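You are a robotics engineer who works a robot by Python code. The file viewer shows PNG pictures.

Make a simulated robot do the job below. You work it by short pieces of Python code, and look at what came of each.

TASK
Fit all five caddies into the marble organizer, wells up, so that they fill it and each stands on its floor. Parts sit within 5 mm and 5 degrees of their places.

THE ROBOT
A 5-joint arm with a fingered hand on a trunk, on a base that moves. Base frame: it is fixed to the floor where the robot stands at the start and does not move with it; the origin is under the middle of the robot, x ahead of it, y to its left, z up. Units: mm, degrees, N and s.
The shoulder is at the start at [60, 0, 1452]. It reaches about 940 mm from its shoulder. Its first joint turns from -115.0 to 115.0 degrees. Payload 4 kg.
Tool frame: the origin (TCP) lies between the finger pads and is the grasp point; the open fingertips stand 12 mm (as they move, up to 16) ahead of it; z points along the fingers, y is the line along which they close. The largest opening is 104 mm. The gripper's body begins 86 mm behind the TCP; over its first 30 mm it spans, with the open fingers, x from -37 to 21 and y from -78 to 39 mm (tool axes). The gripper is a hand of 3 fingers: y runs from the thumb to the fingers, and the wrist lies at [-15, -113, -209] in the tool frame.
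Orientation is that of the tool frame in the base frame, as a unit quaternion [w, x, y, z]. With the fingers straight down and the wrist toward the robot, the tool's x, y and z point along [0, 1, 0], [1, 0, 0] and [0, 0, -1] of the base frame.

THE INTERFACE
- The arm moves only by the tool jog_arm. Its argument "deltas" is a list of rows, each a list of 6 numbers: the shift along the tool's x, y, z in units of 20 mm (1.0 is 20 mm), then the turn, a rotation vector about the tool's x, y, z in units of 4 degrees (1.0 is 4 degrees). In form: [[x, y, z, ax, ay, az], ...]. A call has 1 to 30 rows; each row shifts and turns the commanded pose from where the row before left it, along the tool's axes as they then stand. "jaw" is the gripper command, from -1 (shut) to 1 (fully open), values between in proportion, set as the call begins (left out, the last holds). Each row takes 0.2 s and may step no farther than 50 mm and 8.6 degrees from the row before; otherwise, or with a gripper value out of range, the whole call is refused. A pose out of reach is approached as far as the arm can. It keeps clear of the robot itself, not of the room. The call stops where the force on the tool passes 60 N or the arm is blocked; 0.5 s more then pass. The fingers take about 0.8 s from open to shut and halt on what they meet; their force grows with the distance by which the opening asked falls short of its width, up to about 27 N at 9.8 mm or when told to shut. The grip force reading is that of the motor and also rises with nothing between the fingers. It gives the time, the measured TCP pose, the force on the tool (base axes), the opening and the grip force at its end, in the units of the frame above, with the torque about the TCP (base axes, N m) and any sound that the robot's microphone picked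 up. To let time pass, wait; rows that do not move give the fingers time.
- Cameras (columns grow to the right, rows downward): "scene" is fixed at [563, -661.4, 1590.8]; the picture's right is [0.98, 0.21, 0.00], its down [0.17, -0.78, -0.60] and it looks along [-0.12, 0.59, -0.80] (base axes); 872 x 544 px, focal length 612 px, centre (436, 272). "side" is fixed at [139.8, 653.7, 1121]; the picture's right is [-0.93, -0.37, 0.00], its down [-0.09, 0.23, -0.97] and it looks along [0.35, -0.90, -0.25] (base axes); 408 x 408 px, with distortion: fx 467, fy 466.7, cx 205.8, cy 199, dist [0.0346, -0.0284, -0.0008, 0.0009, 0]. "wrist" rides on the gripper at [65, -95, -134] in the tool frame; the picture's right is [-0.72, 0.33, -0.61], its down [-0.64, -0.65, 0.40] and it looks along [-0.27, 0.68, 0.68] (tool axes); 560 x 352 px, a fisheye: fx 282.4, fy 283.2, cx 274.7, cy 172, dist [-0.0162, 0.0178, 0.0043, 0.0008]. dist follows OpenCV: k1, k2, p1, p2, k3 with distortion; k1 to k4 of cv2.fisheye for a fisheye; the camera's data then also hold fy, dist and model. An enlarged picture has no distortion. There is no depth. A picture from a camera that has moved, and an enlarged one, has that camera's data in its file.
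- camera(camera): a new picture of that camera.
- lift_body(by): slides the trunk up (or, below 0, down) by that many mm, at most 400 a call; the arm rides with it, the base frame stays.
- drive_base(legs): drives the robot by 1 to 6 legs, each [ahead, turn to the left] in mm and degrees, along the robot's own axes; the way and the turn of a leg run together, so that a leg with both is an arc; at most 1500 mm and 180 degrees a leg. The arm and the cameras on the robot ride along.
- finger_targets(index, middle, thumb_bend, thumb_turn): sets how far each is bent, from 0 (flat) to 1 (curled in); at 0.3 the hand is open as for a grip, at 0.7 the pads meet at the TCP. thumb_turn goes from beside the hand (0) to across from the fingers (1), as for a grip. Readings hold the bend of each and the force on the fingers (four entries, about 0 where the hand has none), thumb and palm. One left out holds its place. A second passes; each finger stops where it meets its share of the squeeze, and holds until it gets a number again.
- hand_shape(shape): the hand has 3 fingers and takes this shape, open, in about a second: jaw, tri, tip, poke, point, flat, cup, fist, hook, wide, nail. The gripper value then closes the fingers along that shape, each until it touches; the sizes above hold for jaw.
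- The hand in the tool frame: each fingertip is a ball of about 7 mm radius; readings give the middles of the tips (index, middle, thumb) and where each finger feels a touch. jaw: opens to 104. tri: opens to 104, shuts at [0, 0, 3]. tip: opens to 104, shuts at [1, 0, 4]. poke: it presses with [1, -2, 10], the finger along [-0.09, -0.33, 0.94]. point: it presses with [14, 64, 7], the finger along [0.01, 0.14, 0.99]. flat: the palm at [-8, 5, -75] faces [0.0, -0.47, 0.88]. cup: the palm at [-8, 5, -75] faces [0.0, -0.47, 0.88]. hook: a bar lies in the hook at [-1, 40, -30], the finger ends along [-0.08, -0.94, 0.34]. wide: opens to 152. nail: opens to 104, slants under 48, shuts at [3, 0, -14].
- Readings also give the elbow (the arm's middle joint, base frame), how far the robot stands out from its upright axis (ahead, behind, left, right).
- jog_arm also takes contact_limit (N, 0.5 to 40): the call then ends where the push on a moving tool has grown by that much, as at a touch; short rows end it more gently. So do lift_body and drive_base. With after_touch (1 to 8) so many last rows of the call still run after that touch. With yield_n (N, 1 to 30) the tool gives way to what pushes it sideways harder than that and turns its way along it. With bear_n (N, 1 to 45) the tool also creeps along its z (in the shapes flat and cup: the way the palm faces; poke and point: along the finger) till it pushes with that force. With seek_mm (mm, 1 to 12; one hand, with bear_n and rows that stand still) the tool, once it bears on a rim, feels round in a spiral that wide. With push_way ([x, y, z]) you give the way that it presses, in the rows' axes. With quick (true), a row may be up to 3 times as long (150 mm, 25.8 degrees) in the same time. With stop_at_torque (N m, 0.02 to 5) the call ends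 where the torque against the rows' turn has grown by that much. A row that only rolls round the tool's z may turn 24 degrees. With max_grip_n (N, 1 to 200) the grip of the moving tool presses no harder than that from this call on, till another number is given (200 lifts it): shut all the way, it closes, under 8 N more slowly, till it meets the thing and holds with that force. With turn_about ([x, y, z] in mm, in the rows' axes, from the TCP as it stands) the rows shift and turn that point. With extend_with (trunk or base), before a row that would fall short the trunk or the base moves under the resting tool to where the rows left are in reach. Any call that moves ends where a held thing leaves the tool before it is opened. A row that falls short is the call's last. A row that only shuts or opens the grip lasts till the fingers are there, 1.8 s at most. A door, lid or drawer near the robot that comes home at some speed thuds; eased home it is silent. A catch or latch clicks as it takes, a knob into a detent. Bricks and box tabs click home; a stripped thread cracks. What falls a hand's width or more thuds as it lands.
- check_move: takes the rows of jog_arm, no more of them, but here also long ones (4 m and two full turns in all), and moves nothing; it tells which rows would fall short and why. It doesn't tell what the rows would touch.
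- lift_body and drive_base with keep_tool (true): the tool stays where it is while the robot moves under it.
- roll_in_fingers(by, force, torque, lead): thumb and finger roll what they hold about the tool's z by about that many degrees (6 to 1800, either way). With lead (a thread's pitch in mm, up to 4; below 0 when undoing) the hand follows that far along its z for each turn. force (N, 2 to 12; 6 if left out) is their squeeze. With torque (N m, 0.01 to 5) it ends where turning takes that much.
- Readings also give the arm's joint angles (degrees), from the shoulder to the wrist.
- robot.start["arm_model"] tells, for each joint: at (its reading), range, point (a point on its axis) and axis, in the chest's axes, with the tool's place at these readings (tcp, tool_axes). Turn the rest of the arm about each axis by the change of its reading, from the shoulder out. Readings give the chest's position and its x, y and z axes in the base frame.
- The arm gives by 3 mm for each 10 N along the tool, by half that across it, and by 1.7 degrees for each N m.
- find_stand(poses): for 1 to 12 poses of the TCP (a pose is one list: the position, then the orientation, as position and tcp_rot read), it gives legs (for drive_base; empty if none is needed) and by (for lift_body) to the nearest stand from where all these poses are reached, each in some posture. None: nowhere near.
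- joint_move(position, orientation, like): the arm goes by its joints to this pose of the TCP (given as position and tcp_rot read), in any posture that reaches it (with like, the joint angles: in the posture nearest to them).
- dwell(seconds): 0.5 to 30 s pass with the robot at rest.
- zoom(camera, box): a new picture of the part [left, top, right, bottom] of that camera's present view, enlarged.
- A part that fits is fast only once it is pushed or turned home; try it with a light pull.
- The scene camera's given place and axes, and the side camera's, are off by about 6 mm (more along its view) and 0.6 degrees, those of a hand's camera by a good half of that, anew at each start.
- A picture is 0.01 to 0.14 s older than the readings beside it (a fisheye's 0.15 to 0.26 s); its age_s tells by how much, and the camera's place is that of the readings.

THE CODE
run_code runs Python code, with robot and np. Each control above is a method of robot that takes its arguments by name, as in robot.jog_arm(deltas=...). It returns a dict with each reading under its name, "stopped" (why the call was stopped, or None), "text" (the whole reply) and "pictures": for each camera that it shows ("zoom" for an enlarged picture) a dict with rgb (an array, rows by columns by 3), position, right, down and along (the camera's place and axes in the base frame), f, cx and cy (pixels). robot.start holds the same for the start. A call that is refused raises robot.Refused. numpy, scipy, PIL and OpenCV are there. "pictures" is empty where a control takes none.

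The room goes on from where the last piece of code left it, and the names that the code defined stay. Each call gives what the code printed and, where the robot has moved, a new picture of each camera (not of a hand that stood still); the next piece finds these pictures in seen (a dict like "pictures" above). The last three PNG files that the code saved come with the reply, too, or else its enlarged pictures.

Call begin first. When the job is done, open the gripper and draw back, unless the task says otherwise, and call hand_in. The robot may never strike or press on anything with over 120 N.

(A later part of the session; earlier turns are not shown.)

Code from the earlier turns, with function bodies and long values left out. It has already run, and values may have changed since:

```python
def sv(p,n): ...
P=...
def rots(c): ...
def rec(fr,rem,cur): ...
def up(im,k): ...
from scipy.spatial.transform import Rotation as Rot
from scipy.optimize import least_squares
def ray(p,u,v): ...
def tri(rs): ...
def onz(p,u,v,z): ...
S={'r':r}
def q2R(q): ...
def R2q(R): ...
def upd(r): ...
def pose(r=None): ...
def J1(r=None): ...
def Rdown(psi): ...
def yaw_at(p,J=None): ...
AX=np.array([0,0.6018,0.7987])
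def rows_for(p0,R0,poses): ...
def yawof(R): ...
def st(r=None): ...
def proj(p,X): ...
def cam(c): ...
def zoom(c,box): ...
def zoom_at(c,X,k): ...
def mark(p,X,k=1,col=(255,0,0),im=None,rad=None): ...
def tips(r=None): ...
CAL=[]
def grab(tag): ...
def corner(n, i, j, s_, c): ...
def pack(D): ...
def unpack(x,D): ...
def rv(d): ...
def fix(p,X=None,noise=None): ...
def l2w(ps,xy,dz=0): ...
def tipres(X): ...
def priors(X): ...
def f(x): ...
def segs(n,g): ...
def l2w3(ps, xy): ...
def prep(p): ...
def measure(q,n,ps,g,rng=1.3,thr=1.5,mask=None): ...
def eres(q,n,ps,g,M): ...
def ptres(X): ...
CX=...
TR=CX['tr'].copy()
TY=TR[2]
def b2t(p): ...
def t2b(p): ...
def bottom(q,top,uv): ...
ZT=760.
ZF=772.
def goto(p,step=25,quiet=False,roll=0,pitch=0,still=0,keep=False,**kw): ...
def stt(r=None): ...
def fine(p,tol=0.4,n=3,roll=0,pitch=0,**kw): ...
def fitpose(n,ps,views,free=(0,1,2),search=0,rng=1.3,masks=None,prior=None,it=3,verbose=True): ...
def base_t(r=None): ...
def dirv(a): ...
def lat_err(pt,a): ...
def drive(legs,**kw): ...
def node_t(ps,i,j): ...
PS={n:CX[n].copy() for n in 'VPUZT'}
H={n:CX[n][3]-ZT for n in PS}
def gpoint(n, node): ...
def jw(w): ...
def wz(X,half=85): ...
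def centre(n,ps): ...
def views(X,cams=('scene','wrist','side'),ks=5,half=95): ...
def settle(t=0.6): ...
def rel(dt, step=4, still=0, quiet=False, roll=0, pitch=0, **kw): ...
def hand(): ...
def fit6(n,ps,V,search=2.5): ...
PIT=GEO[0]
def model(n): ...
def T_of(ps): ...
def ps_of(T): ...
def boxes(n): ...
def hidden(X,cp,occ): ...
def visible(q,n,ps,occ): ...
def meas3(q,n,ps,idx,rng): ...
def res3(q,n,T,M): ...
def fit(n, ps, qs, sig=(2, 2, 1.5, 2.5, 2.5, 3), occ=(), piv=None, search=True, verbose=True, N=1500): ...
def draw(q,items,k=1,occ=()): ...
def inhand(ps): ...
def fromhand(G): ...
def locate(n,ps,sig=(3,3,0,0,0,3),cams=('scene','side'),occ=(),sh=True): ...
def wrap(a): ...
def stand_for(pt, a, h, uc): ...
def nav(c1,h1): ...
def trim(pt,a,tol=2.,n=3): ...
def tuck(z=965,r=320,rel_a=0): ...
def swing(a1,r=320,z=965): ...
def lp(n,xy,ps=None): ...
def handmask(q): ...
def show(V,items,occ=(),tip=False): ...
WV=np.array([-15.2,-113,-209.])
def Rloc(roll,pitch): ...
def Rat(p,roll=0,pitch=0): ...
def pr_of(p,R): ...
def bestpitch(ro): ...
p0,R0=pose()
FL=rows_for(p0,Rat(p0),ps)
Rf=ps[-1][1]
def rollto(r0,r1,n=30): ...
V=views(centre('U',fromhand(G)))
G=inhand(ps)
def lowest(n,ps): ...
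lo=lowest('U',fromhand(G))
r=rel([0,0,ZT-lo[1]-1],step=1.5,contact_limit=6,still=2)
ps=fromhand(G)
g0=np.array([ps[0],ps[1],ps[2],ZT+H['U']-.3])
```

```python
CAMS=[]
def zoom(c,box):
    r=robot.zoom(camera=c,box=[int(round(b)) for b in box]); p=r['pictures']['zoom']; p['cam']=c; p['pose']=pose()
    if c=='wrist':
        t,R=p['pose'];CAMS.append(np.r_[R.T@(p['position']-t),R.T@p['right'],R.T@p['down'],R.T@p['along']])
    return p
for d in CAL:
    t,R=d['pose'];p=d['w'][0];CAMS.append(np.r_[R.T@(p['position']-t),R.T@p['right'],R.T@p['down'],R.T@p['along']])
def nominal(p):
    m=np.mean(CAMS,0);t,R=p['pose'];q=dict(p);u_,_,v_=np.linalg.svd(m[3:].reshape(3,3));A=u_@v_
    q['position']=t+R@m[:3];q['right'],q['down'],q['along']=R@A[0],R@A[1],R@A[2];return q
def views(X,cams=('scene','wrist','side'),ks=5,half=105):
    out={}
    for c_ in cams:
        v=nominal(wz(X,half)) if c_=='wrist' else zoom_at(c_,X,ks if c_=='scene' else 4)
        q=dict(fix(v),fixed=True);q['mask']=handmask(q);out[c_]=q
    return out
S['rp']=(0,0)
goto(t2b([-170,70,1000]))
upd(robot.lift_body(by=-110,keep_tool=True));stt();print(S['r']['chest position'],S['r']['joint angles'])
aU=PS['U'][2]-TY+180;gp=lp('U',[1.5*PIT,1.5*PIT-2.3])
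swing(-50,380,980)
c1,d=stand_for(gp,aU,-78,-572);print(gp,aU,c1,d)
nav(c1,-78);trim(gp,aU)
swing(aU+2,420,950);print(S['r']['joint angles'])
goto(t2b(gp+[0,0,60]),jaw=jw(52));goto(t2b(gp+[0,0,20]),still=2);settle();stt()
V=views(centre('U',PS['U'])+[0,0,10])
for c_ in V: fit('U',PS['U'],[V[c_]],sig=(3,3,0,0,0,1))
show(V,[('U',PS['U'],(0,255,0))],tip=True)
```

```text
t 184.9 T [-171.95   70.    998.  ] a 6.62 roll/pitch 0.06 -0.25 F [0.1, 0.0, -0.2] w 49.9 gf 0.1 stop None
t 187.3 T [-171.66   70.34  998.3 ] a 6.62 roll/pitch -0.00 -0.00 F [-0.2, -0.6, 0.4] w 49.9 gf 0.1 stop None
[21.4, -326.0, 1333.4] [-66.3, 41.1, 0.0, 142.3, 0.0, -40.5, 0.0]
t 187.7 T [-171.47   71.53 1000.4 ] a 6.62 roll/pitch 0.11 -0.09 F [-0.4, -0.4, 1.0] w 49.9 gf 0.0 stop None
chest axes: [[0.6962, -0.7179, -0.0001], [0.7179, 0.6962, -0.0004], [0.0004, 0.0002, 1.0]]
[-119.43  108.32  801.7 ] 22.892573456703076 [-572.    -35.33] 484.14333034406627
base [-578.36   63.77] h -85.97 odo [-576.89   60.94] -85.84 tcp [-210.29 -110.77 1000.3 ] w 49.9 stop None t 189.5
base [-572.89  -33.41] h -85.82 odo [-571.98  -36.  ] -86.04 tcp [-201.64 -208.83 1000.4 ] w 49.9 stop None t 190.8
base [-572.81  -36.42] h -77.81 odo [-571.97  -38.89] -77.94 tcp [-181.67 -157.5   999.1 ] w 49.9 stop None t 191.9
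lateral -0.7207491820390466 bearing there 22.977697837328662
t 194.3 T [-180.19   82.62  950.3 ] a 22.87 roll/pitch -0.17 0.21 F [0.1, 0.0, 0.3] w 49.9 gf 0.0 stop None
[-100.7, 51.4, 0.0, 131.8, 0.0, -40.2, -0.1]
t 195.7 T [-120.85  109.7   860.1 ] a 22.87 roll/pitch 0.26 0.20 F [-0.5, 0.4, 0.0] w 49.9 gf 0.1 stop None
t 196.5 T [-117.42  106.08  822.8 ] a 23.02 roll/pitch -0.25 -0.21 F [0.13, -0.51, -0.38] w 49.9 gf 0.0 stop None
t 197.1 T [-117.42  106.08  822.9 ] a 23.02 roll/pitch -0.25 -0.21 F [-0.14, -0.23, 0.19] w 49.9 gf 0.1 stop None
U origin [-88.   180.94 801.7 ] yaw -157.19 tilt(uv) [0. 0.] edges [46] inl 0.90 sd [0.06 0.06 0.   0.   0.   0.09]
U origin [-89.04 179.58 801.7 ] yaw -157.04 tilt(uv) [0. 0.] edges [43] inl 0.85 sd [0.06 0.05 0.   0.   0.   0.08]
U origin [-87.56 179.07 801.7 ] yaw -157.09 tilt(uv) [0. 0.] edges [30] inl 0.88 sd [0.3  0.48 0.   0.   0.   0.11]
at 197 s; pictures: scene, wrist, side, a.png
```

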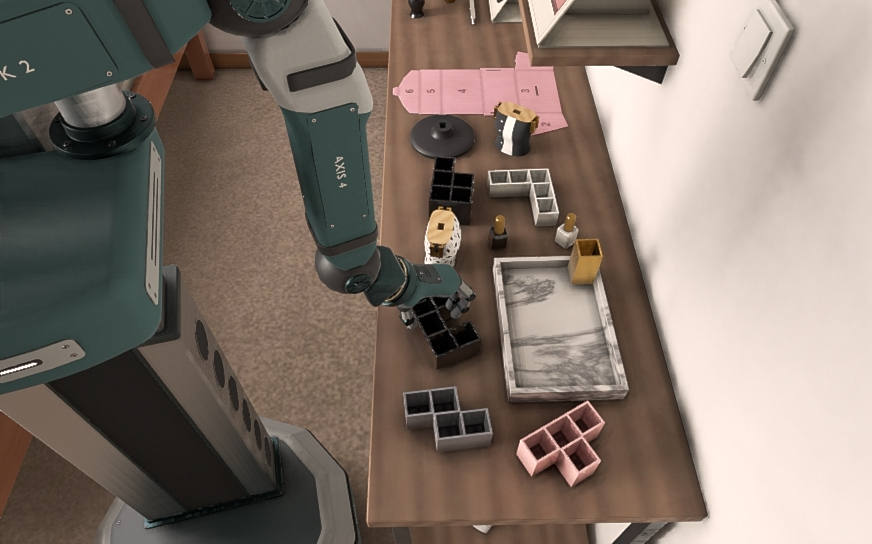

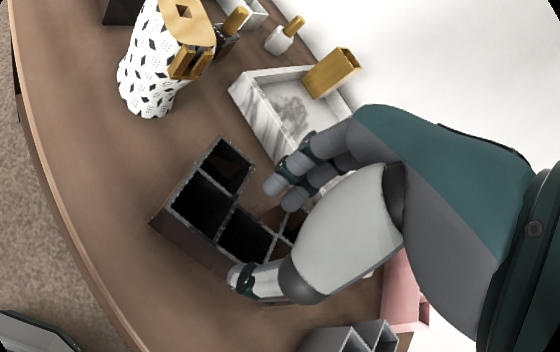

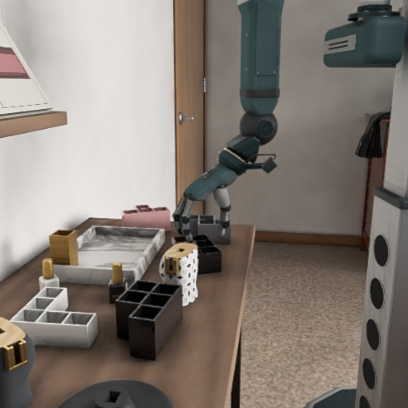

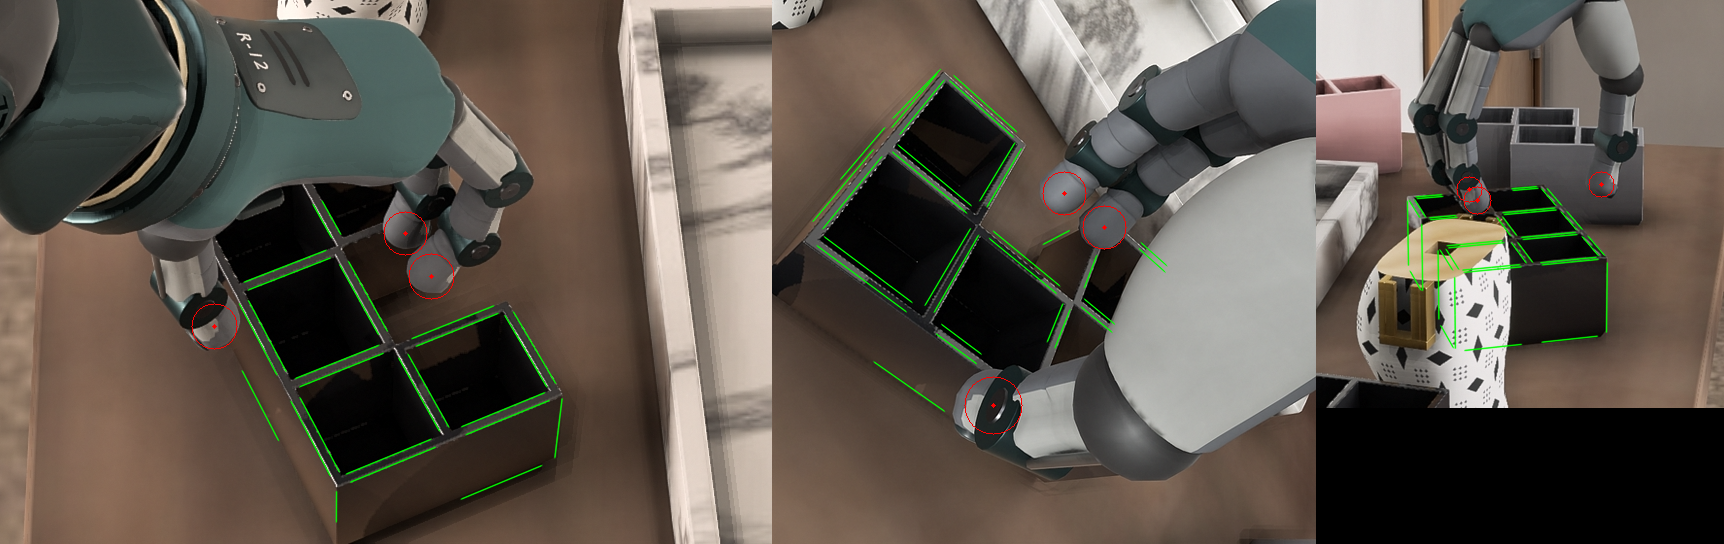

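```python
def warn(r):
    for l in r['text'].splitlines():
        if 'short' in l or 'sound' in l or 'heard' in l: print('  !',l)
_upd=lambda r:(S.__setitem__('r',r),warn(r),r)[2]
upd=_upd
d=gp+[-.5,-.7,14]-b2t(pose()[0]);rel(d,still=2);settle();stt()
V=views(centre('U',PS['U'])+[0,0,10],cams=('scene','wrist'))
pw=fit('U',PS['U'],[V['wrist']],sig=(3,3,0,0,0,1))
d=(gp+lp('U',[1.5*PIT,1.5*PIT-2.3],pw))/2-b2t(pose()[0]);print(d)
rel([d[0],d[1],-2],still=1)
r=rel([0,0,d[2]-8+2],step=2,contact_limit=2.5,still=2);hand()
if not r['stopped']:
    upd(robot.jog_arm(deltas=[[0]*6]*10,jaw=-1,max_grip_n=15));settle(1.0);stt();hand()
    V=views(centre('U',PS['U']));ps=fit('U',PS['U'],V,piv=pose()[0],sig=(1.5,1.5,1,2,2,2));G=inhand(ps)
    rel([0,0,20],step=3);settle();stt();hand()
    V=views(centre('U',fromhand(G)));ps=fit('U',fromhand(G),V,piv=pose()[0],sig=(1.5,1.5,1.5,3,3,2));G=inhand(ps)
    show(V,[('U',ps,(0,255,0))])
```

```text
t 198.0 T [-120.    108.15  816.  ] a 23.02 roll/pitch 0.00 -0.26 F [-0.08, 0.03, -0.16] w 49.9 gf 0.1 stop None
t 198.6 T [-120.    108.15  816.  ] a 23.02 roll/pitch 0.00 -0.26 F [-0.13, 0.26, 0.08] w 49.9 gf 0.0 stop None
U origin [-88.  180.6 801.7] yaw -157.29 tilt(uv) [0. 0.] edges [40] inl 0.72 sd [0.09 0.08 0.   0.   0.   0.14]
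[  0.54   0.04 -14.3 ]
t 199.1 T [-120.78  108.34  813.2 ] a 23.02 roll/pitch 0.00 -0.26 F [0.9, 0.9, -0.3] w 49.9 gf 0.1 stop None
t 201.9 T [-120.39  109.07  796.6 ] a 23.18 roll/pitch 0.17 -0.20 F [0.03, 0.31, 0.12] w 49.9 gf 0.1 stop None
tips [[6.4, 32.7, 4.1], [-10.9, 32.9, 3.9], [0.0, -33.8, 3.2]] ff [0.0, 0.1, 0.0, 0.0, 0.0, 0.1] touch None torque [0.02, 0.03, -0.02]
t 205.9 T [-120.37  109.17  796.4 ] a 23.18 roll/pitch -0.08 -0.15 F [-0.14, -0.07, -0.23] w 31.7 gf 15.0 stop None
tips [[6.5, 21.5, 4.0], [-10.7, 22.0, 4.6], [0.0, -24.4, 2.9]] ff [8.3, 5.1, 0.0, 0.0, 13.4, 0.1] touch [[5.4, 17.0, 3.4], [-11.7, 16.7, 3.0], [0.2, -20.1, 2.8]] torque [-0.04, 0.03, 0.0]
U origin [-88.2  179.91 802.67] yaw -157.89 tilt(uv) [ 0.22 -0.18] edges [36, 29, 16] inl 0.72 sd [0.05 0.08 0.12 0.13 0.13 0.06]
t 207.6 T [-118.96  109.03  814.9 ] a 23.18 roll/pitch 0.17 -0.20 F [0.3, 0.7, -1.4] w 31.7 gf 14.9 stop None
t 208.2 T [-118.96  109.03  814.8 ] a 23.18 roll/pitch 0.17 -0.20 F [0.77, 0.14, -0.87] w 31.7 gf 14.9 stop None
tips [[6.5, 21.5, 4.0], [-10.7, 22.0, 4.6], [-1.3, -24.8, 2.6]] ff [8.0, 6.2, 0.1, 0.1, 14.1, 0.1] touch [[5.9, 16.5, 4.6], [-10.9, 16.8, 4.3], [-1.0, -20.9, 3.8]] torque [-0.01, 0.01, 0.02]
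U origin [-89.73 180.14 822.24] yaw -156.53 tilt(uv) [0.17 0.45] edges [34, 28, 17] inl 0.82 sd [0.05 0.06 0.1  0.11 0.14 0.06]
at 208 s; pictures: scene, wrist, side, a.png
```

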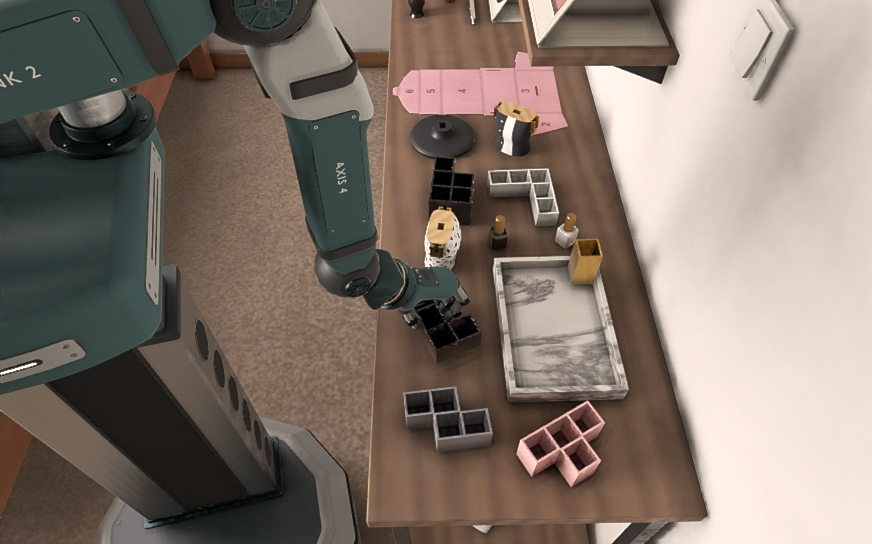

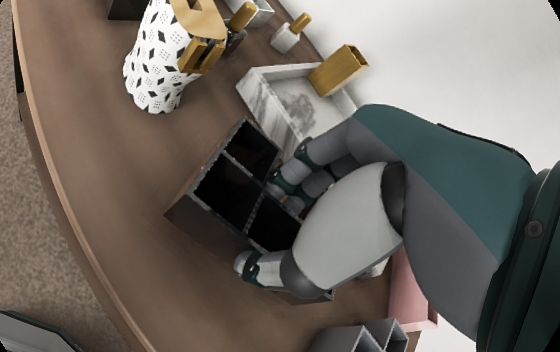

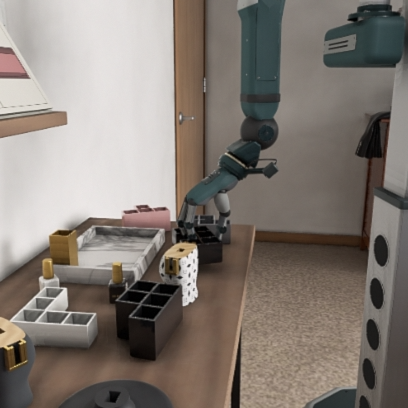

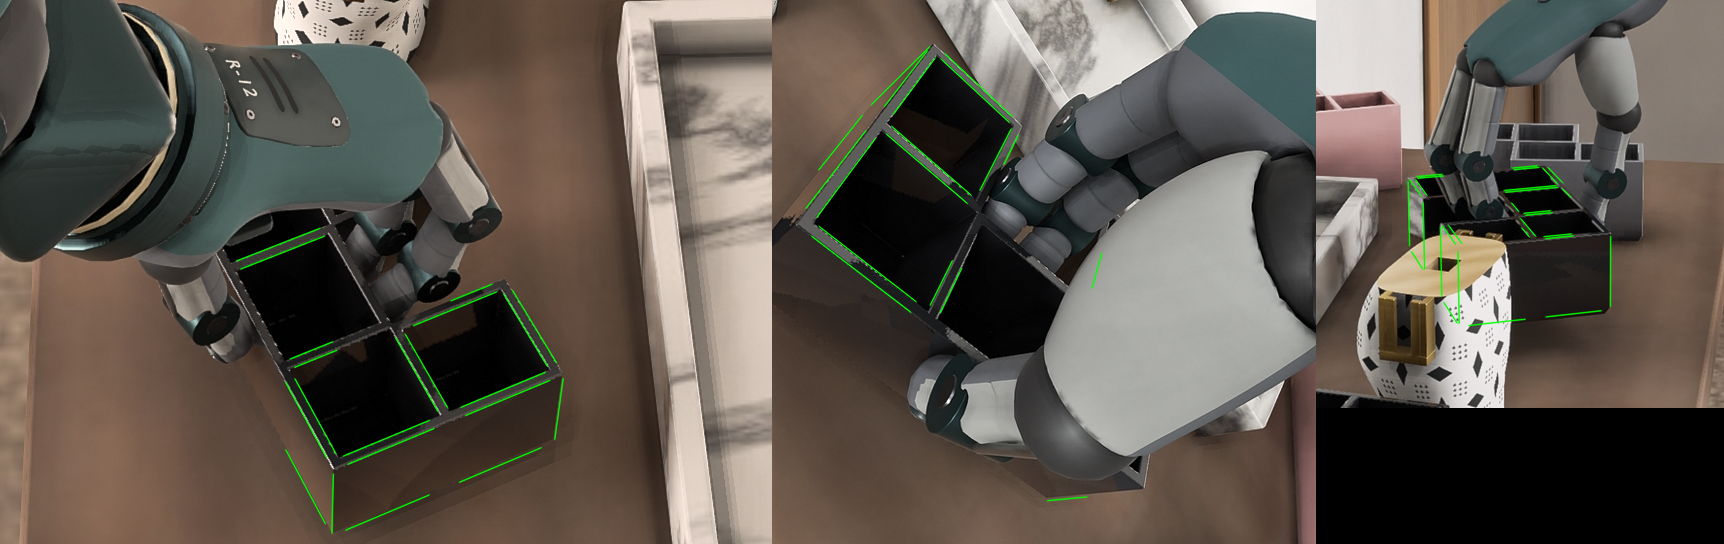

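```python
def tgt(n,dz=0,duv=(0,0)):
    yaw,org={'U':(180,(2,3)),'V':(90,(3,3)),'Z':(0,(1,0)),'P':(-90,(1,5)),'T':(-90,(2,4))}[n]
    p=t2b(np.array(org)*PIT+duv);return np.array([p[0],p[1],TY+yaw,ZF+H[n]+dz,0,0])
for n in 'UVZPT':
    print(n,sorted(tuple(np.floor(lp(n,(np.array(c_)+.5)*PIT,tgt(n))[:2]/PIT).astype(int).tolist()) for c_ in P[n]))
def solve(n,G,T,wy=1.0):
    # tool position, roll, pitch that best bring the held part to pose T; also the bearing that would be exact
    tt,Rt=T_of(T);cen=np.r_[np.mean(P[n],0)*PIT+PIT/2,-H[n]*.8]
    Rtool=Rt@G[1].T;p_ex=tt-Rtool@G[0]
    def fun(x):
        R=Rat(x[:3],x[3],x[4]);Rp=R@G[1]
        return np.r_[x[:3]+R@G[0]+Rp@cen-(tt+Rt@cen),np.degrees(Rot.from_matrix(Rp@Rt.T).as_rotvec())*[1,1,wy]]
    o_=least_squares(fun,np.r_[p_ex,0,0]);e=o_.fun[3:]/[1,1,wy]
    o2=least_squares(lambda x:Rot.from_matrix((Rdown(x[0])@Rloc(x[1],x[2])).T@Rtool).as_rotvec(),[yawof(Rtool),0,0])
    L=-(Rloc(*o2.x[1:])@WV)[0];a_ex=o2.x[0]-TY
    lat=(b2t(J1()[:2])-b2t(p_ex[:2]))@dirv(a_ex+90)+L
    return dict(p=o_.x[:3],roll=o_.x[3],pitch=o_.x[4],err=e,a=a_ex,lat=lat,pex=b2t(p_ex),rp=o2.x[1:])
def carry(n,G,T,frac=1,step=6,verbose=True,**kw):
    s_=solve(n,G,T);p0,R0=pose();r0,t0=pr_of(p0,R0);S['rp']=(r0,t0)
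    d=b2t(s_['p'])-b2t(p0)
    if verbose: print('move',d,'droll %.2f dpitch %.2f'%(s_['roll']-r0,s_['pitch']-t0),'resid',s_['err'],'base lat %.1f'%s_['lat'])
    return rel(d,step=step,roll=s_['roll']-r0,pitch=s_['pitch']-t0,**kw)
def basefix(n,G,T,tol=3.,it=2):
    for i in range(it):
        s_=solve(n,G,T);c0,h0=base_t();k=dirv(h0)@dirv(s_['a']+90);print('lat',s_['lat'],'a',s_['a'],'rp',s_['rp'])
        if abs(s_['lat'])<tol: break
        assert abs(k)>.5
        if drive([[-s_['lat']/k,0]])['stopped']: raise RuntimeError('stopped')
def look(n,G,occ=(),sig=(1.5,1.5,1.5,2,2,2),cams=('scene','wrist','side'),sh=True,each=False):
    settle(0.5);g=fromhand(G);V=views(centre(n,g)-[0,0,8],cams=cams);ps=fit(n,g,V,piv=pose()[0],sig=sig,occ=occ,N=1000)
    if each:
        for c_ in V: fit(n,ps,[V[c_]],piv=pose()[0],sig=(1,1,.3,.3,.3,1),occ=occ,N=300)
    if sh: show(V,[(n,ps,(0,255,0))]+[(m,p_,(255,255,0)) for m,p_ in occ],list(occ)+[(n,ps)])
    S['V']=V;return ps,inhand(ps)
OCC=[('tr',TR),('G',CX['G'])]
rel([0,0,90],step=12);rel([10,-110,20],step=15)
basefix('U',G,tgt('U'))
carry('U',G,tgt('U',95,(1.5,1.5)),step=15);carry('U',G,tgt('U',32,(1.5,1.5)),step=10,still=2)
ps,G=look('U',G,OCC,each=True);hand()
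print('target origin',b2t(tgt('U')[[0,1,3]]),solve('U',G,tgt('U')))
```

```text
U [(0, 0), (0, 1), (0, 2), (1, 0), (1, 2)]
V [(0, 3), (0, 4), (0, 5), (1, 5), (2, 5)]
Z [(1, 1), (2, 0), (2, 1), (3, 0)]
P [(1, 3), (1, 4), (2, 3), (2, 4), (3, 4)]
T [(2, 2), (3, 1), (3, 2), (3, 3)]
t 210.3 T [-121.82  107.87  904.8 ] a 23.18 roll/pitch 0.26 -0.31 F [0.1, 0.3, -0.4] w 31.6 gf 15.1 stop None
t 212.3 T [-110.03   -0.12  924.5 ] a 10.08 roll/pitch -0.01 -0.41 F [0.0, 0.4, -1.4] w 31.8 gf 14.9 stop None
lat -146.26580012636478 a -0.5900537231792207 rp [-0.38 -0.56]
base [-603.32  111.57] h -77.81 odo [-602.93  109.83] -77.74 tcp [-141.76  147.14  923.5 ] w 31.3 stop None t 213.9
lat 1.122063752096535 a -0.5900537231792207 rp [-0.38 -0.56]
move [164.24 -85.18 -21.96] droll 0.02 dpitch -0.27 resid [0.02 0.   0.01] base lat -0.4
t 217.1 T [ 22.19  59.38 902.3 ] a -0.42 roll/pitch -0.21 -0.39 F [-0.6, 0.0, -0.5] w 31.3 gf 14.6 stop None
move [  0.3    2.55 -63.76] droll -0.07 dpitch -0.16 resid [0.06 0.01 0.04] base lat -1.4
t 218.9 T [ 22.73  62.85 838.7 ] a -0.35 roll/pitch -0.09 -0.48 F [0.19, -0.24, -1.03] w 31.3 gf 14.8 stop None
U origin [ 79.17 115.66 845.45] yaw -181.09 tilt(uv) [0.15 0.29] edges [32, 31, 19] inl 0.69 sd [0.06 0.05 0.1  0.12 0.14 0.06]
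U origin [ 78.75 116.06 845.6 ] yaw -180.82 tilt(uv) [0.56 0.45] edges [32] inl 0.84 sd [0.19 0.23 0.3  0.25 0.35 0.24]
U origin [ 79.19 115.68 845.3 ] yaw -180.98 tilt(uv) [0.11 0.06] edges [32] inl 0.89 sd [0.13 0.05 0.21 0.19 0.15 0.09]
U origin [ 79.49 114.96 845.7 ] yaw -181.09 tilt(uv) [0.09 0.1 ] edges [20] inl 1.00 sd [0.45 0.82 0.29 0.23 0.18 0.27]
tips [[6.6, 21.7, 3.8], [-11.7, 22.1, 4.1], [-0.4, -24.0, 2.9]] ff [8.5, 5.9, 0.1, 0.1, 14.3, 0.1] touch [[7.3, 16.9, 4.2], [-10.8, 16.8, 3.8], [0.4, -19.5, 2.2]] torque [0.01, 0.01, 0.0]
target origin [ 76.07 114.11 814.  ] {'p': array([ 604.68, -186.9 ,  807.08]), 'roll': np.float64(-1.1684827892047631), 'pitch': np.float64(-0.7709455516414532), 'err': array([-0.49, -0.12, -0.36]), 'a': np.float64(0.46970322024949596), 'lat': np.float64(11.722722056440942), 'pex': array([ 20.56,  60.14, 807.11]), 'rp': array([-0.34, -0.78])}
at 219 s; pictures: scene, wrist, side, a.png
```

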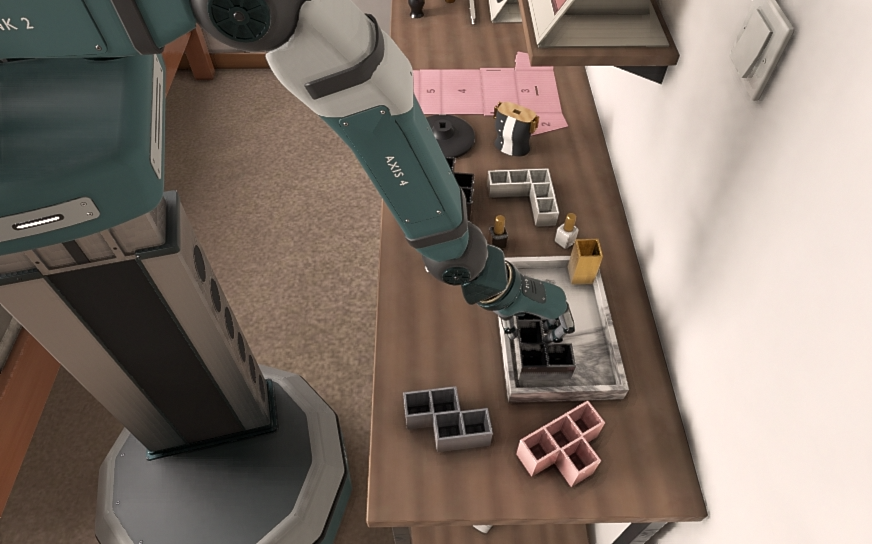

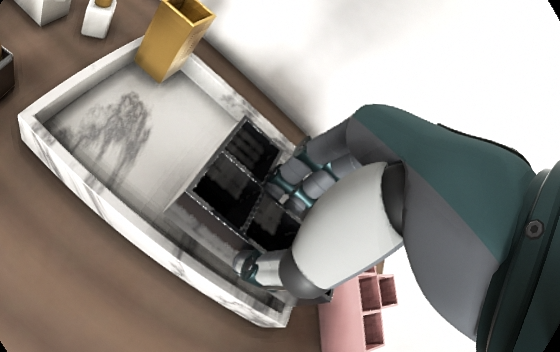

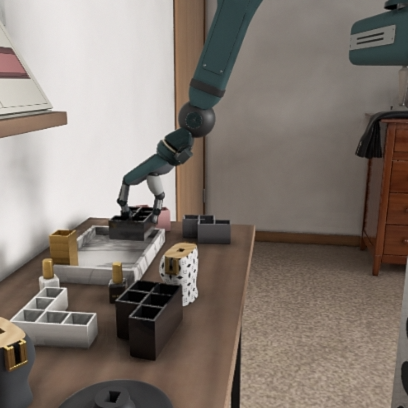

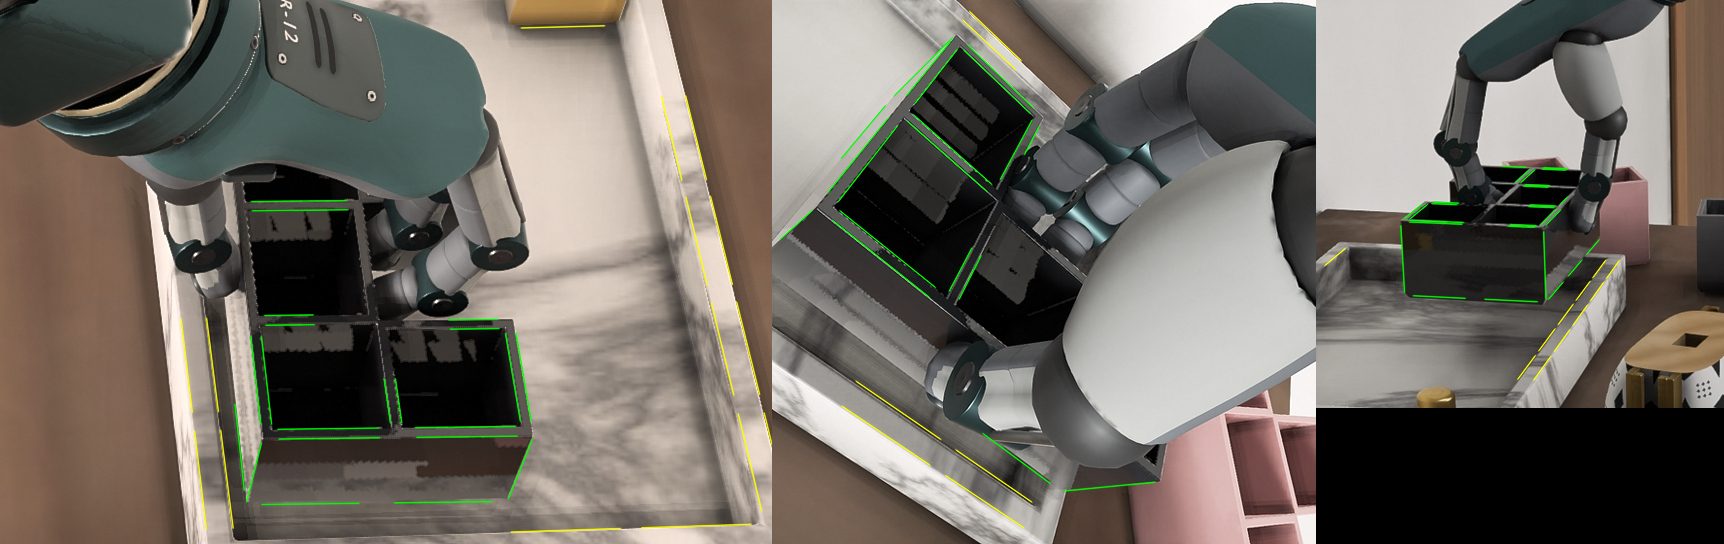

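```python
r=carry('U',G,tgt('U',2.5,(1.8,1.8)),step=2,contact_limit=3,still=2);hand()
ps,G=look('U',G,OCC,sig=(1,1,1,1,1,1.5));print(lowest('U',ps))
```

```text
move [ -0.23  -0.54 -29.12] droll -0.95 dpitch -0.29 resid [-0.42 -0.1  -0.31] base lat 9.9
t 223.0 T [ 23.99  61.3  809.2 ] a 0.39 roll/pitch -0.56 -0.86 F [-0.4, 0.18, -1.28] w 30.1 gf 14.6 stop None
tips [[5.9, 21.2, 4.4], [-10.7, 22.7, 4.3], [-0.4, -24.0, 2.9]] ff [7.6, 6.9, 0.0, 0.0, 14.4, 0.0] touch [[6.8, 16.9, 3.9], [-10.7, 16.7, 4.7], [0.8, -20.1, 2.9]] torque [-0.02, 0.06, 0.0]
U origin [ 78.88 115.9  814.41] yaw -179.57 tilt(uv) [-1.67  0.59] edges [28, 31, 15] inl 0.75 sd [0.08 0.06 0.12 0.14 0.17 0.09]
(np.float64(772.4300004092006), np.float64(774.5263134775156), np.float64(776.5429724880967))
at 224 s; pictures: scene, wrist, side, a.png
```

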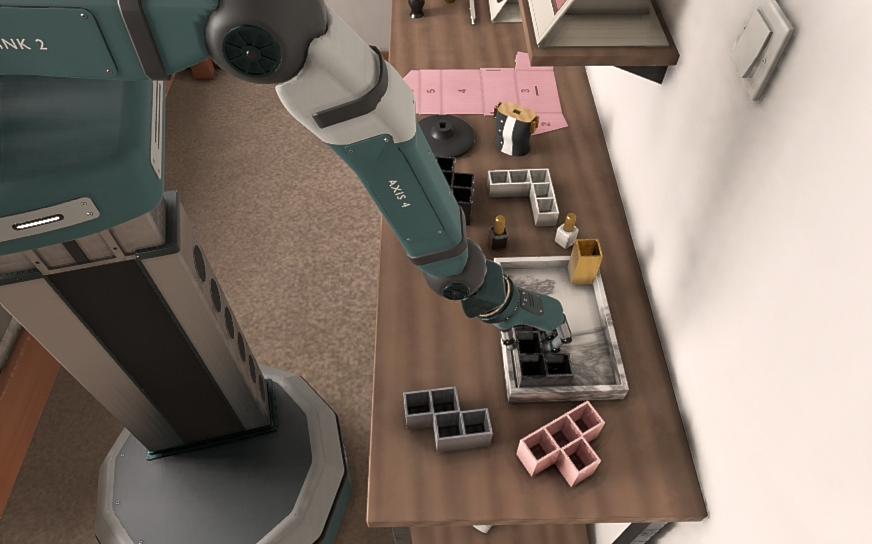

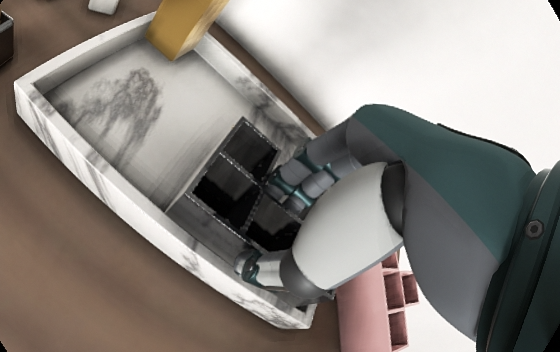

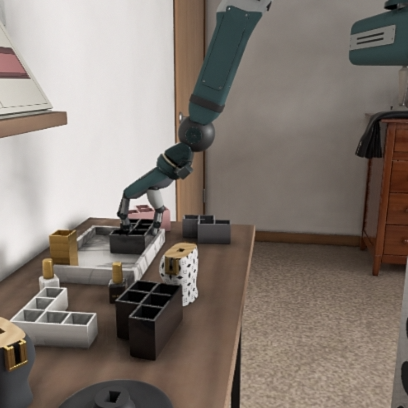

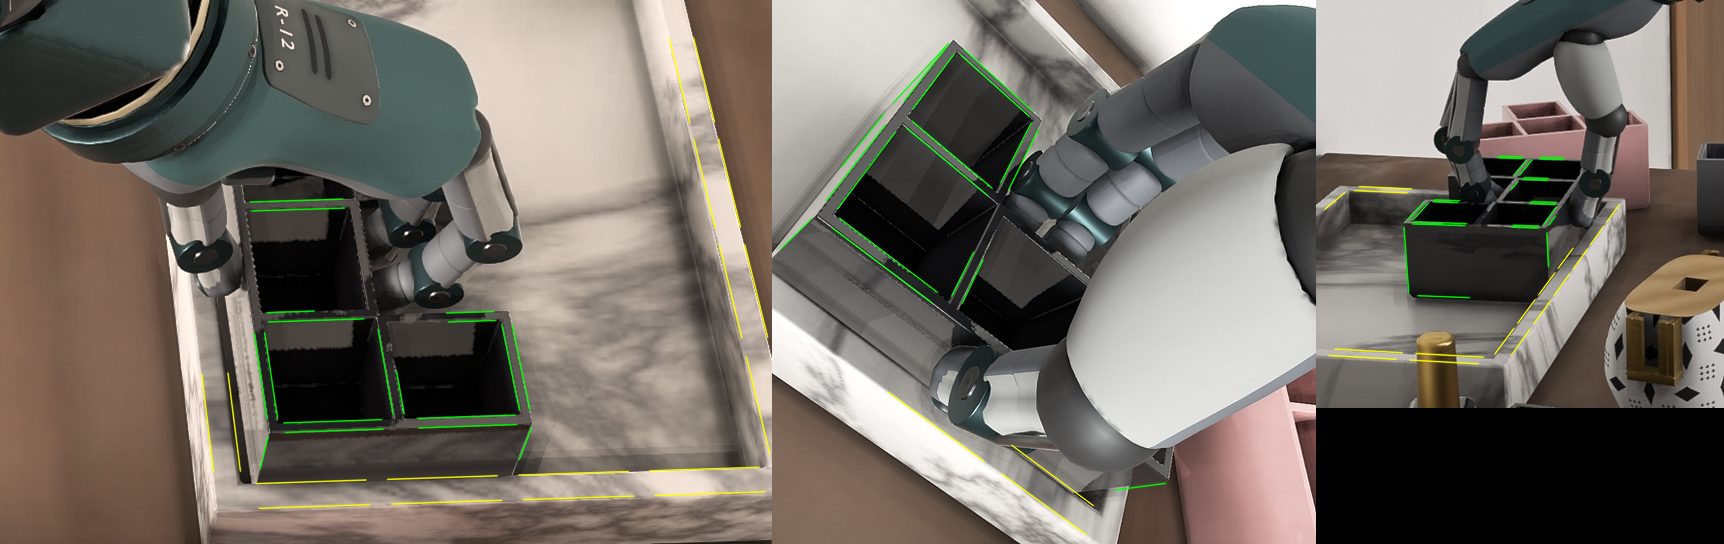

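```python
rel([0,0,-2.5],step=1,contact_limit=3,still=1)
rel([-4.5,0,0],step=1,contact_limit=3,still=2)
rel([0,-3,0],step=1,contact_limit=3,still=2);hand()
ps,G=look('U',G,OCC,sig=(1.5,1.5,1,1,1,1.5),sh=False);stt();print(lowest('U',ps))
upd(robot.jog_arm(deltas=[[0]*6]*3,jaw=jw(38)));upd(robot.jog_arm(deltas=[[0]*6]*3,jaw=jw(48)));stt()
rel([0,0,35],step=4,contact_limit=4);rel([-60,0,100],step=20)
goto(t2b([-170,100,960]));settle()
PS['U']=locate('U',tgt('U'),sig=(1.5,1.5,.7,.5,.5,1),occ=OCC)
_=fit('tr',TR,[dict(fix(zoom('scene',[440,230,690,410])),fixed=True)],sig=(1,1,0,0,0,.5),occ=[('U',PS['U']),OCC[1]])
```

```text
t 224.5 T [ 22.77  63.45 806.  ] a 0.39 roll/pitch -0.71 -0.93 F [0.2, 0.4, -0.4] w 30.2 gf 14.7 stop None
t 226.1 T [ 19.57  63.41 807.8 ] a 0.48 roll/pitch -0.57 -0.86 F [0.42, 0.22, -1.18] w 30.2 gf 15.2 stop None
t 227.5 T [ 19.85  59.95 808.3 ] a 0.39 roll/pitch -0.83 -0.84 F [0.99, 0.34, -0.65] w 30.2 gf 14.4 stop None
tips [[5.9, 21.2, 4.4], [-10.7, 22.7, 4.3], [-0.4, -24.0, 2.9]] ff [8.3, 6.6, 0.0, 0.0, 13.9, 0.0] touch [[6.7, 17.1, 3.5], [-10.9, 16.9, 4.0], [0.0, -20.3, 2.9]] torque [0.0, 0.01, 0.01]
U origin [ 74.85 113.74 814.72] yaw -180.15 tilt(uv) [-0.21  0.24] edges [30, 29, 15] inl 0.82 sd [0.07 0.05 0.1  0.1  0.11 0.06]
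t 228.0 T [ 19.85  59.95 808.3 ] a 0.39 roll/pitch -0.83 -0.84 F [1.09, 0.12, -0.48] w 30.2 gf 14.7 stop None
(np.float64(772.7166843118778), np.float64(773.10063785222), np.float64(773.4527436619044))
t 230.2 T [ 19.54  59.51 808.4 ] a 0.32 roll/pitch -0.83 -0.84 F [0.11, 0.12, -0.08] w 46.1 gf 0.0 stop None
t 232.4 T [ 20.36  60.34 842.  ] a 0.32 roll/pitch -0.86 -1.00 F [0.2, 0.2, 0.3] w 46.3 gf 0.1 stop None
t 234.0 T [-39.58  58.53 943.5 ] a 0.32 roll/pitch -1.15 -1.15 F [-0.9, 0.3, 0.2] w 46.3 gf 0.0 stop None
t 235.8 T [-172.52  100.51  959.5 ] a 4.81 roll/pitch -0.00 0.00 F [0.7, 0.3, 0.2] w 46.3 gf 0.0 stop None
U origin [ 74.53 113.19 814.81] yaw -180.10 tilt(uv) [-0.11  0.25] edges [69, 35] inl 0.88 sd [0.04 0.08 0.1  0.08 0.11 0.05]
tr origin [ -0.07  -0.13 792.48] yaw -0.04 tilt(uv) [0. 0.] edges [28] inl 0.74 sd [0.08 0.16 0.   0.   0.   0.06]
at 236 s; pictures: scene, wrist, side, a.png
```

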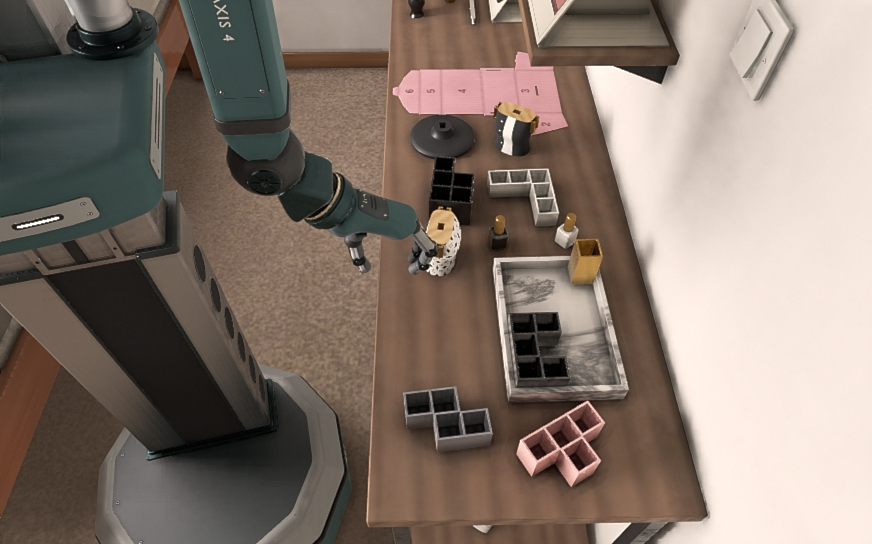

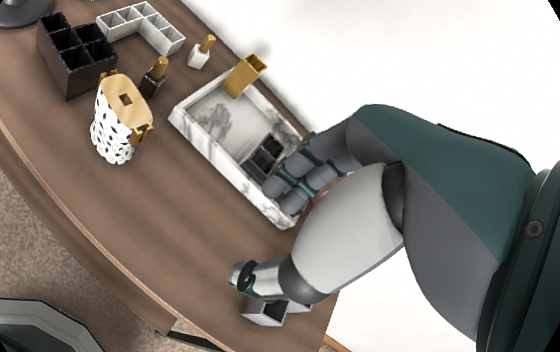

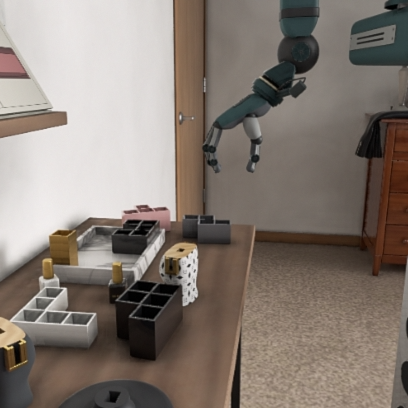

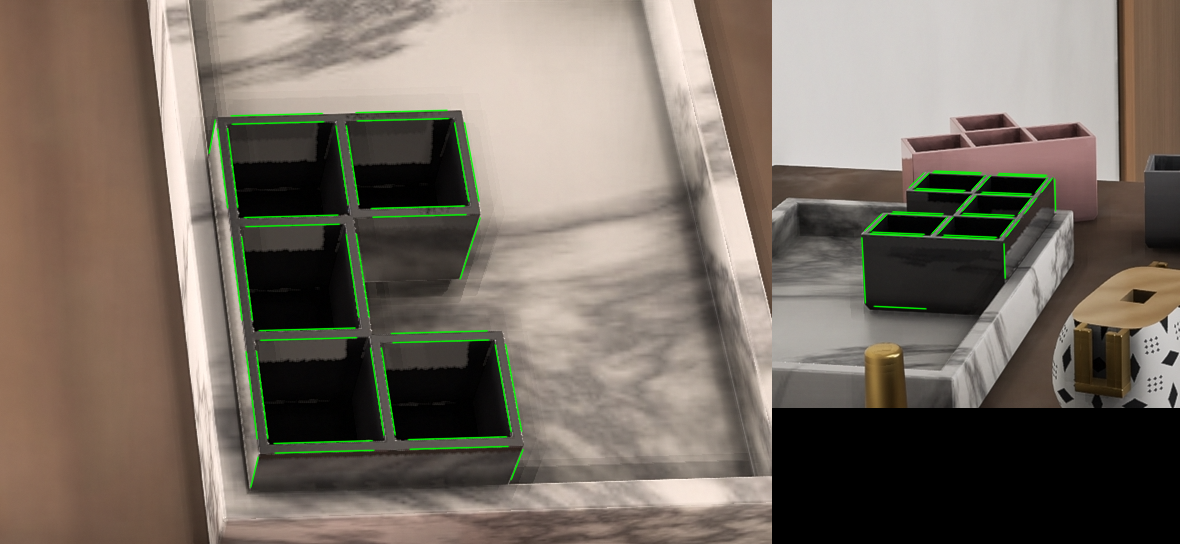

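```python
ZF=773.;OCC.append(('U',PS['U']))
def hover(n,xy,w,zup=20,occ=()):
    gp=lp(n,xy)
    goto(t2b(gp+[0,0,70]),jaw=jw(w),quiet=True);goto(t2b(gp+[0,0,zup+6]),still=2,quiet=True);S['rp']=(0,0)
    d=gp+[0,0,zup-4]-b2t(pose()[0]);rel(d,still=2,quiet=True);settle();stt()
    V=views((centre(n,PS[n])+pose()[0])/2)
    pw=fit(n,PS[n],[V['wrist']],sig=(2,2,0,0,0,1),occ=occ,N=500);fit(n,PS[n],[V['scene']],sig=(2,2,0,0,0,1),occ=occ,N=500)
    show(V,[(n,PS[n],(0,255,0))],occ,tip=True)
    g2=(gp+lp(n,xy,pw))/2;print('to go',g2-b2t(pose()[0]));return g2
def grasp(n,g2,depth,force=15,lift=20,occ=()):
    d=g2-b2t(pose()[0]);rel([d[0],d[1],-1],still=1,quiet=True)
    r=rel([0,0,d[2]-depth+1],step=2,contact_limit=2.5,still=2)
    if r['stopped']: hand();return None,None
    upd(robot.jog_arm(deltas=[[0]*6]*10,jaw=-1,max_grip_n=force));settle(.8);stt();hand()
    G=inhand(PS[n])
    rel([0,0,lift],step=3)
    ps,G=look(n,G,occ,sig=(2,2,1.5,3,3,2));hand();print('in hand',G[0],lowest(n,ps));return ps,G
xyZ=[94,25.5];gp=lp('Z',xyZ);aZ=PS['Z'][2]-TY
e=lat_err(gp,aZ);c0,h0=base_t();drive([[-e/(dirv(h0)@dirv(aZ+90)),0]]);trim(gp,aZ)
goto(t2b(gp+[0,0,140]));upd(robot.lift_body(by=-50));stt();print(S['r']['chest position'])
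g2=hover('Z',xyZ,51)
```

```text
base [-566.53  -54.11] h -77.59 odo [-570.15  -53.33] -77.74 tcp [-137.32  -61.59  961.5 ] w 46.3 stop None t 238.2
lateral -1.3035789686644748 bearing there 5.412666452395154
t 239.2 T [-64.04 -49.46 948.1 ] a 5.47 roll/pitch 0.20 0.23 F [-0.2, 0.1, -0.1] w 46.3 gf 0.1 stop None
t 240.4 T [-65.61 -50.   898.5 ] a 5.47 roll/pitch 0.16 0.07 F [0.1, -0.1, -0.1] w 46.3 gf 0.0 stop None
[60.3, -438.0, 1284.4]
t 243.7 T [-63.4  -50.23 825.  ] a 5.38 roll/pitch -0.09 -0.32 F [0.04, -0.18, 0.04] w 49.5 gf 0.1 stop None
Z origin [-156.08  -85.12  808.21] yaw 5.27 tilt(uv) [0. 0.] edges [42] inl 0.91 sd [0.05 0.05 0.   0.   0.   0.08]
Z origin [-155.88  -85.16  808.21] yaw 5.29 tilt(uv) [0. 0.] edges [41] inl 0.77 sd [0.05 0.05 0.   0.   0.   0.08]
to go [ -1.31  -0.87 -16.79]
at 244 s; pictures: scene, wrist, side, a.png
```

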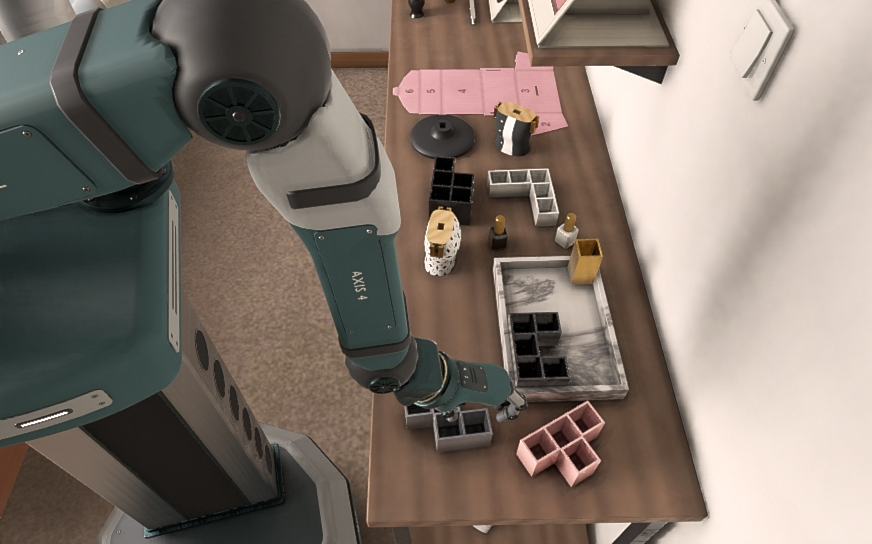

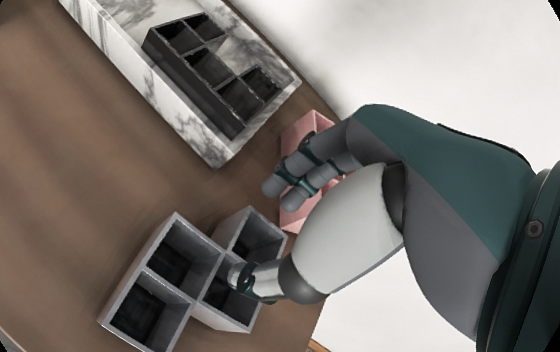

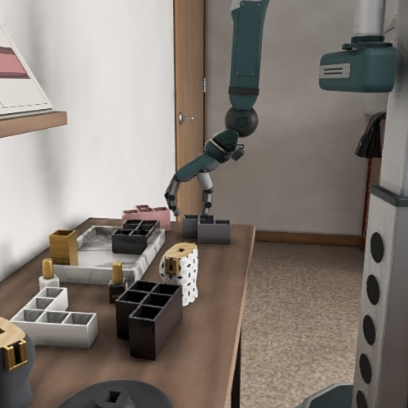

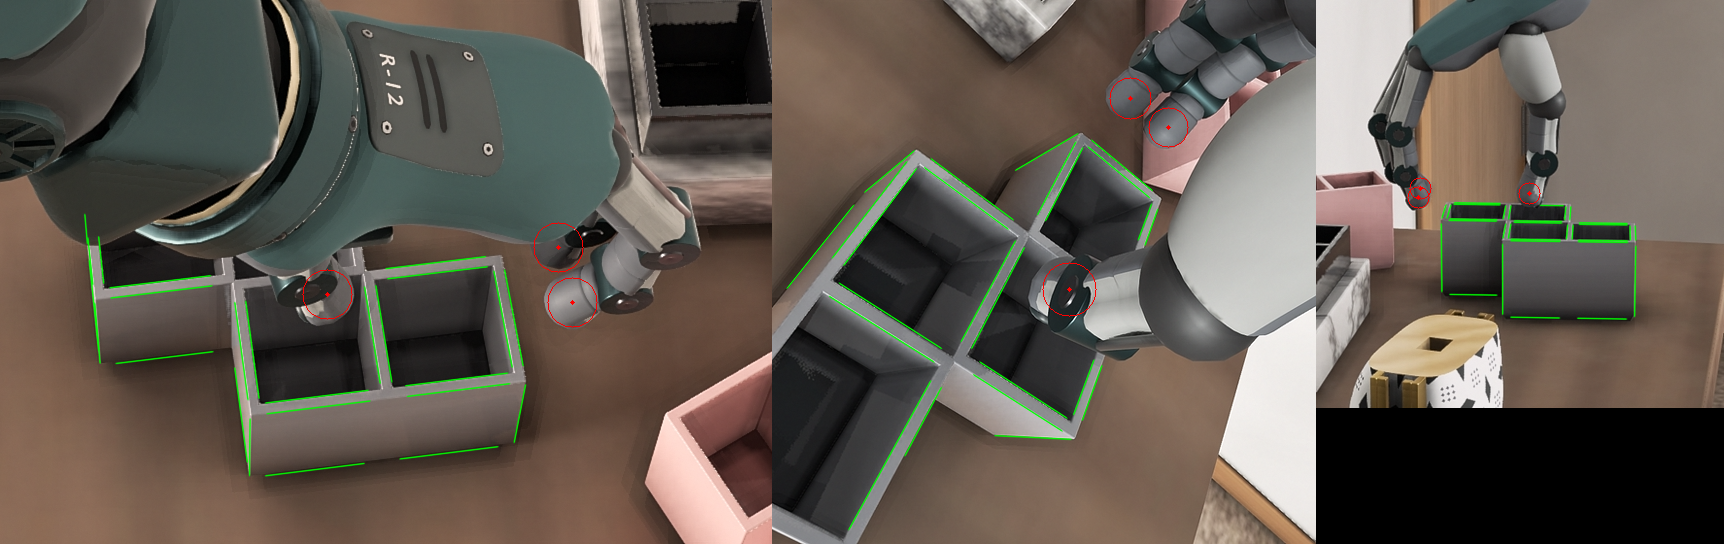

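```python
ps,G=grasp('Z',g2,10,force=18)
if ps is not None:
    settle(5);ps,G=look('Z',G,sig=(2,2,1.5,3,3,2));hand();print(lowest('Z',ps))
```

```text
t 247.4 T [-65.27 -50.7  796.6 ] a 5.38 roll/pitch -0.09 -0.32 F [-0.09, -0.15, -0.06] w 49.5 gf 0.0 stop None
t 251.2 T [-65.25 -50.6  796.5 ] a 5.38 roll/pitch -0.09 -0.32 F [0.38, -0.13, 0.08] w 33.2 gf 18.0 stop None
tips [[6.5, 22.3, 4.0], [-11.1, 23.6, 3.9], [0.3, -26.6, 3.1]] ff [11.1, 5.3, 0.0, 0.0, 16.3, 0.1] touch [[6.3, 17.6, 4.2], [-10.9, 18.1, 3.8], [-0.1, -20.9, 3.2]] torque [0.02, 0.01, -0.03]
t 252.9 T [-64.76 -51.13 818.5 ] a 5.38 roll/pitch -0.09 -0.32 F [-0.7, -0.7, -0.5] w 32.1 gf 17.5 stop None
Z origin [-157.84  -86.35  831.45] yaw 6.18 tilt(uv) [-1.71  0.06] edges [23, 31, 23] inl 0.73 sd [0.07 0.08 0.16 0.16 0.17 0.09]
tips [[6.5, 22.3, 4.0], [-11.1, 23.6, 3.9], [-1.0, -25.7, 3.1]] ff [10.8, 6.0, 0.0, 0.0, 16.8, 0.0] touch [[6.3, 17.5, 4.0], [-10.3, 17.5, 3.9], [-1.2, -21.3, 3.0]] torque [0.01, -0.03, 0.0]
in hand [-26.41 -96.03 -12.96] (np.float64(780.9042958525602), np.float64(782.1065003331806), np.float64(783.308704813801))
Z origin [-157.95  -84.85  831.66] yaw 5.44 tilt(uv) [-1.7   0.23] edges [23, 34, 23] inl 0.70 sd [0.09 0.09 0.16 0.18 0.17 0.08]
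tips [[6.5, 22.3, 4.0], [-11.1, 23.6, 3.9], [-1.0, -25.7, 3.1]] ff [11.6, 6.2, 0.0, 0.1, 17.8, 0.1] touch [[5.4, 18.2, 3.9], [-11.2, 17.9, 4.0], [-1.0, -21.4, 3.3]] torque [0.0, -0.05, -0.01]
(np.float64(780.94982227985), np.float64(782.1847504187847), np.float64(783.4196785577194))
at 259 s; pictures: scene, wrist, side, a.png
```

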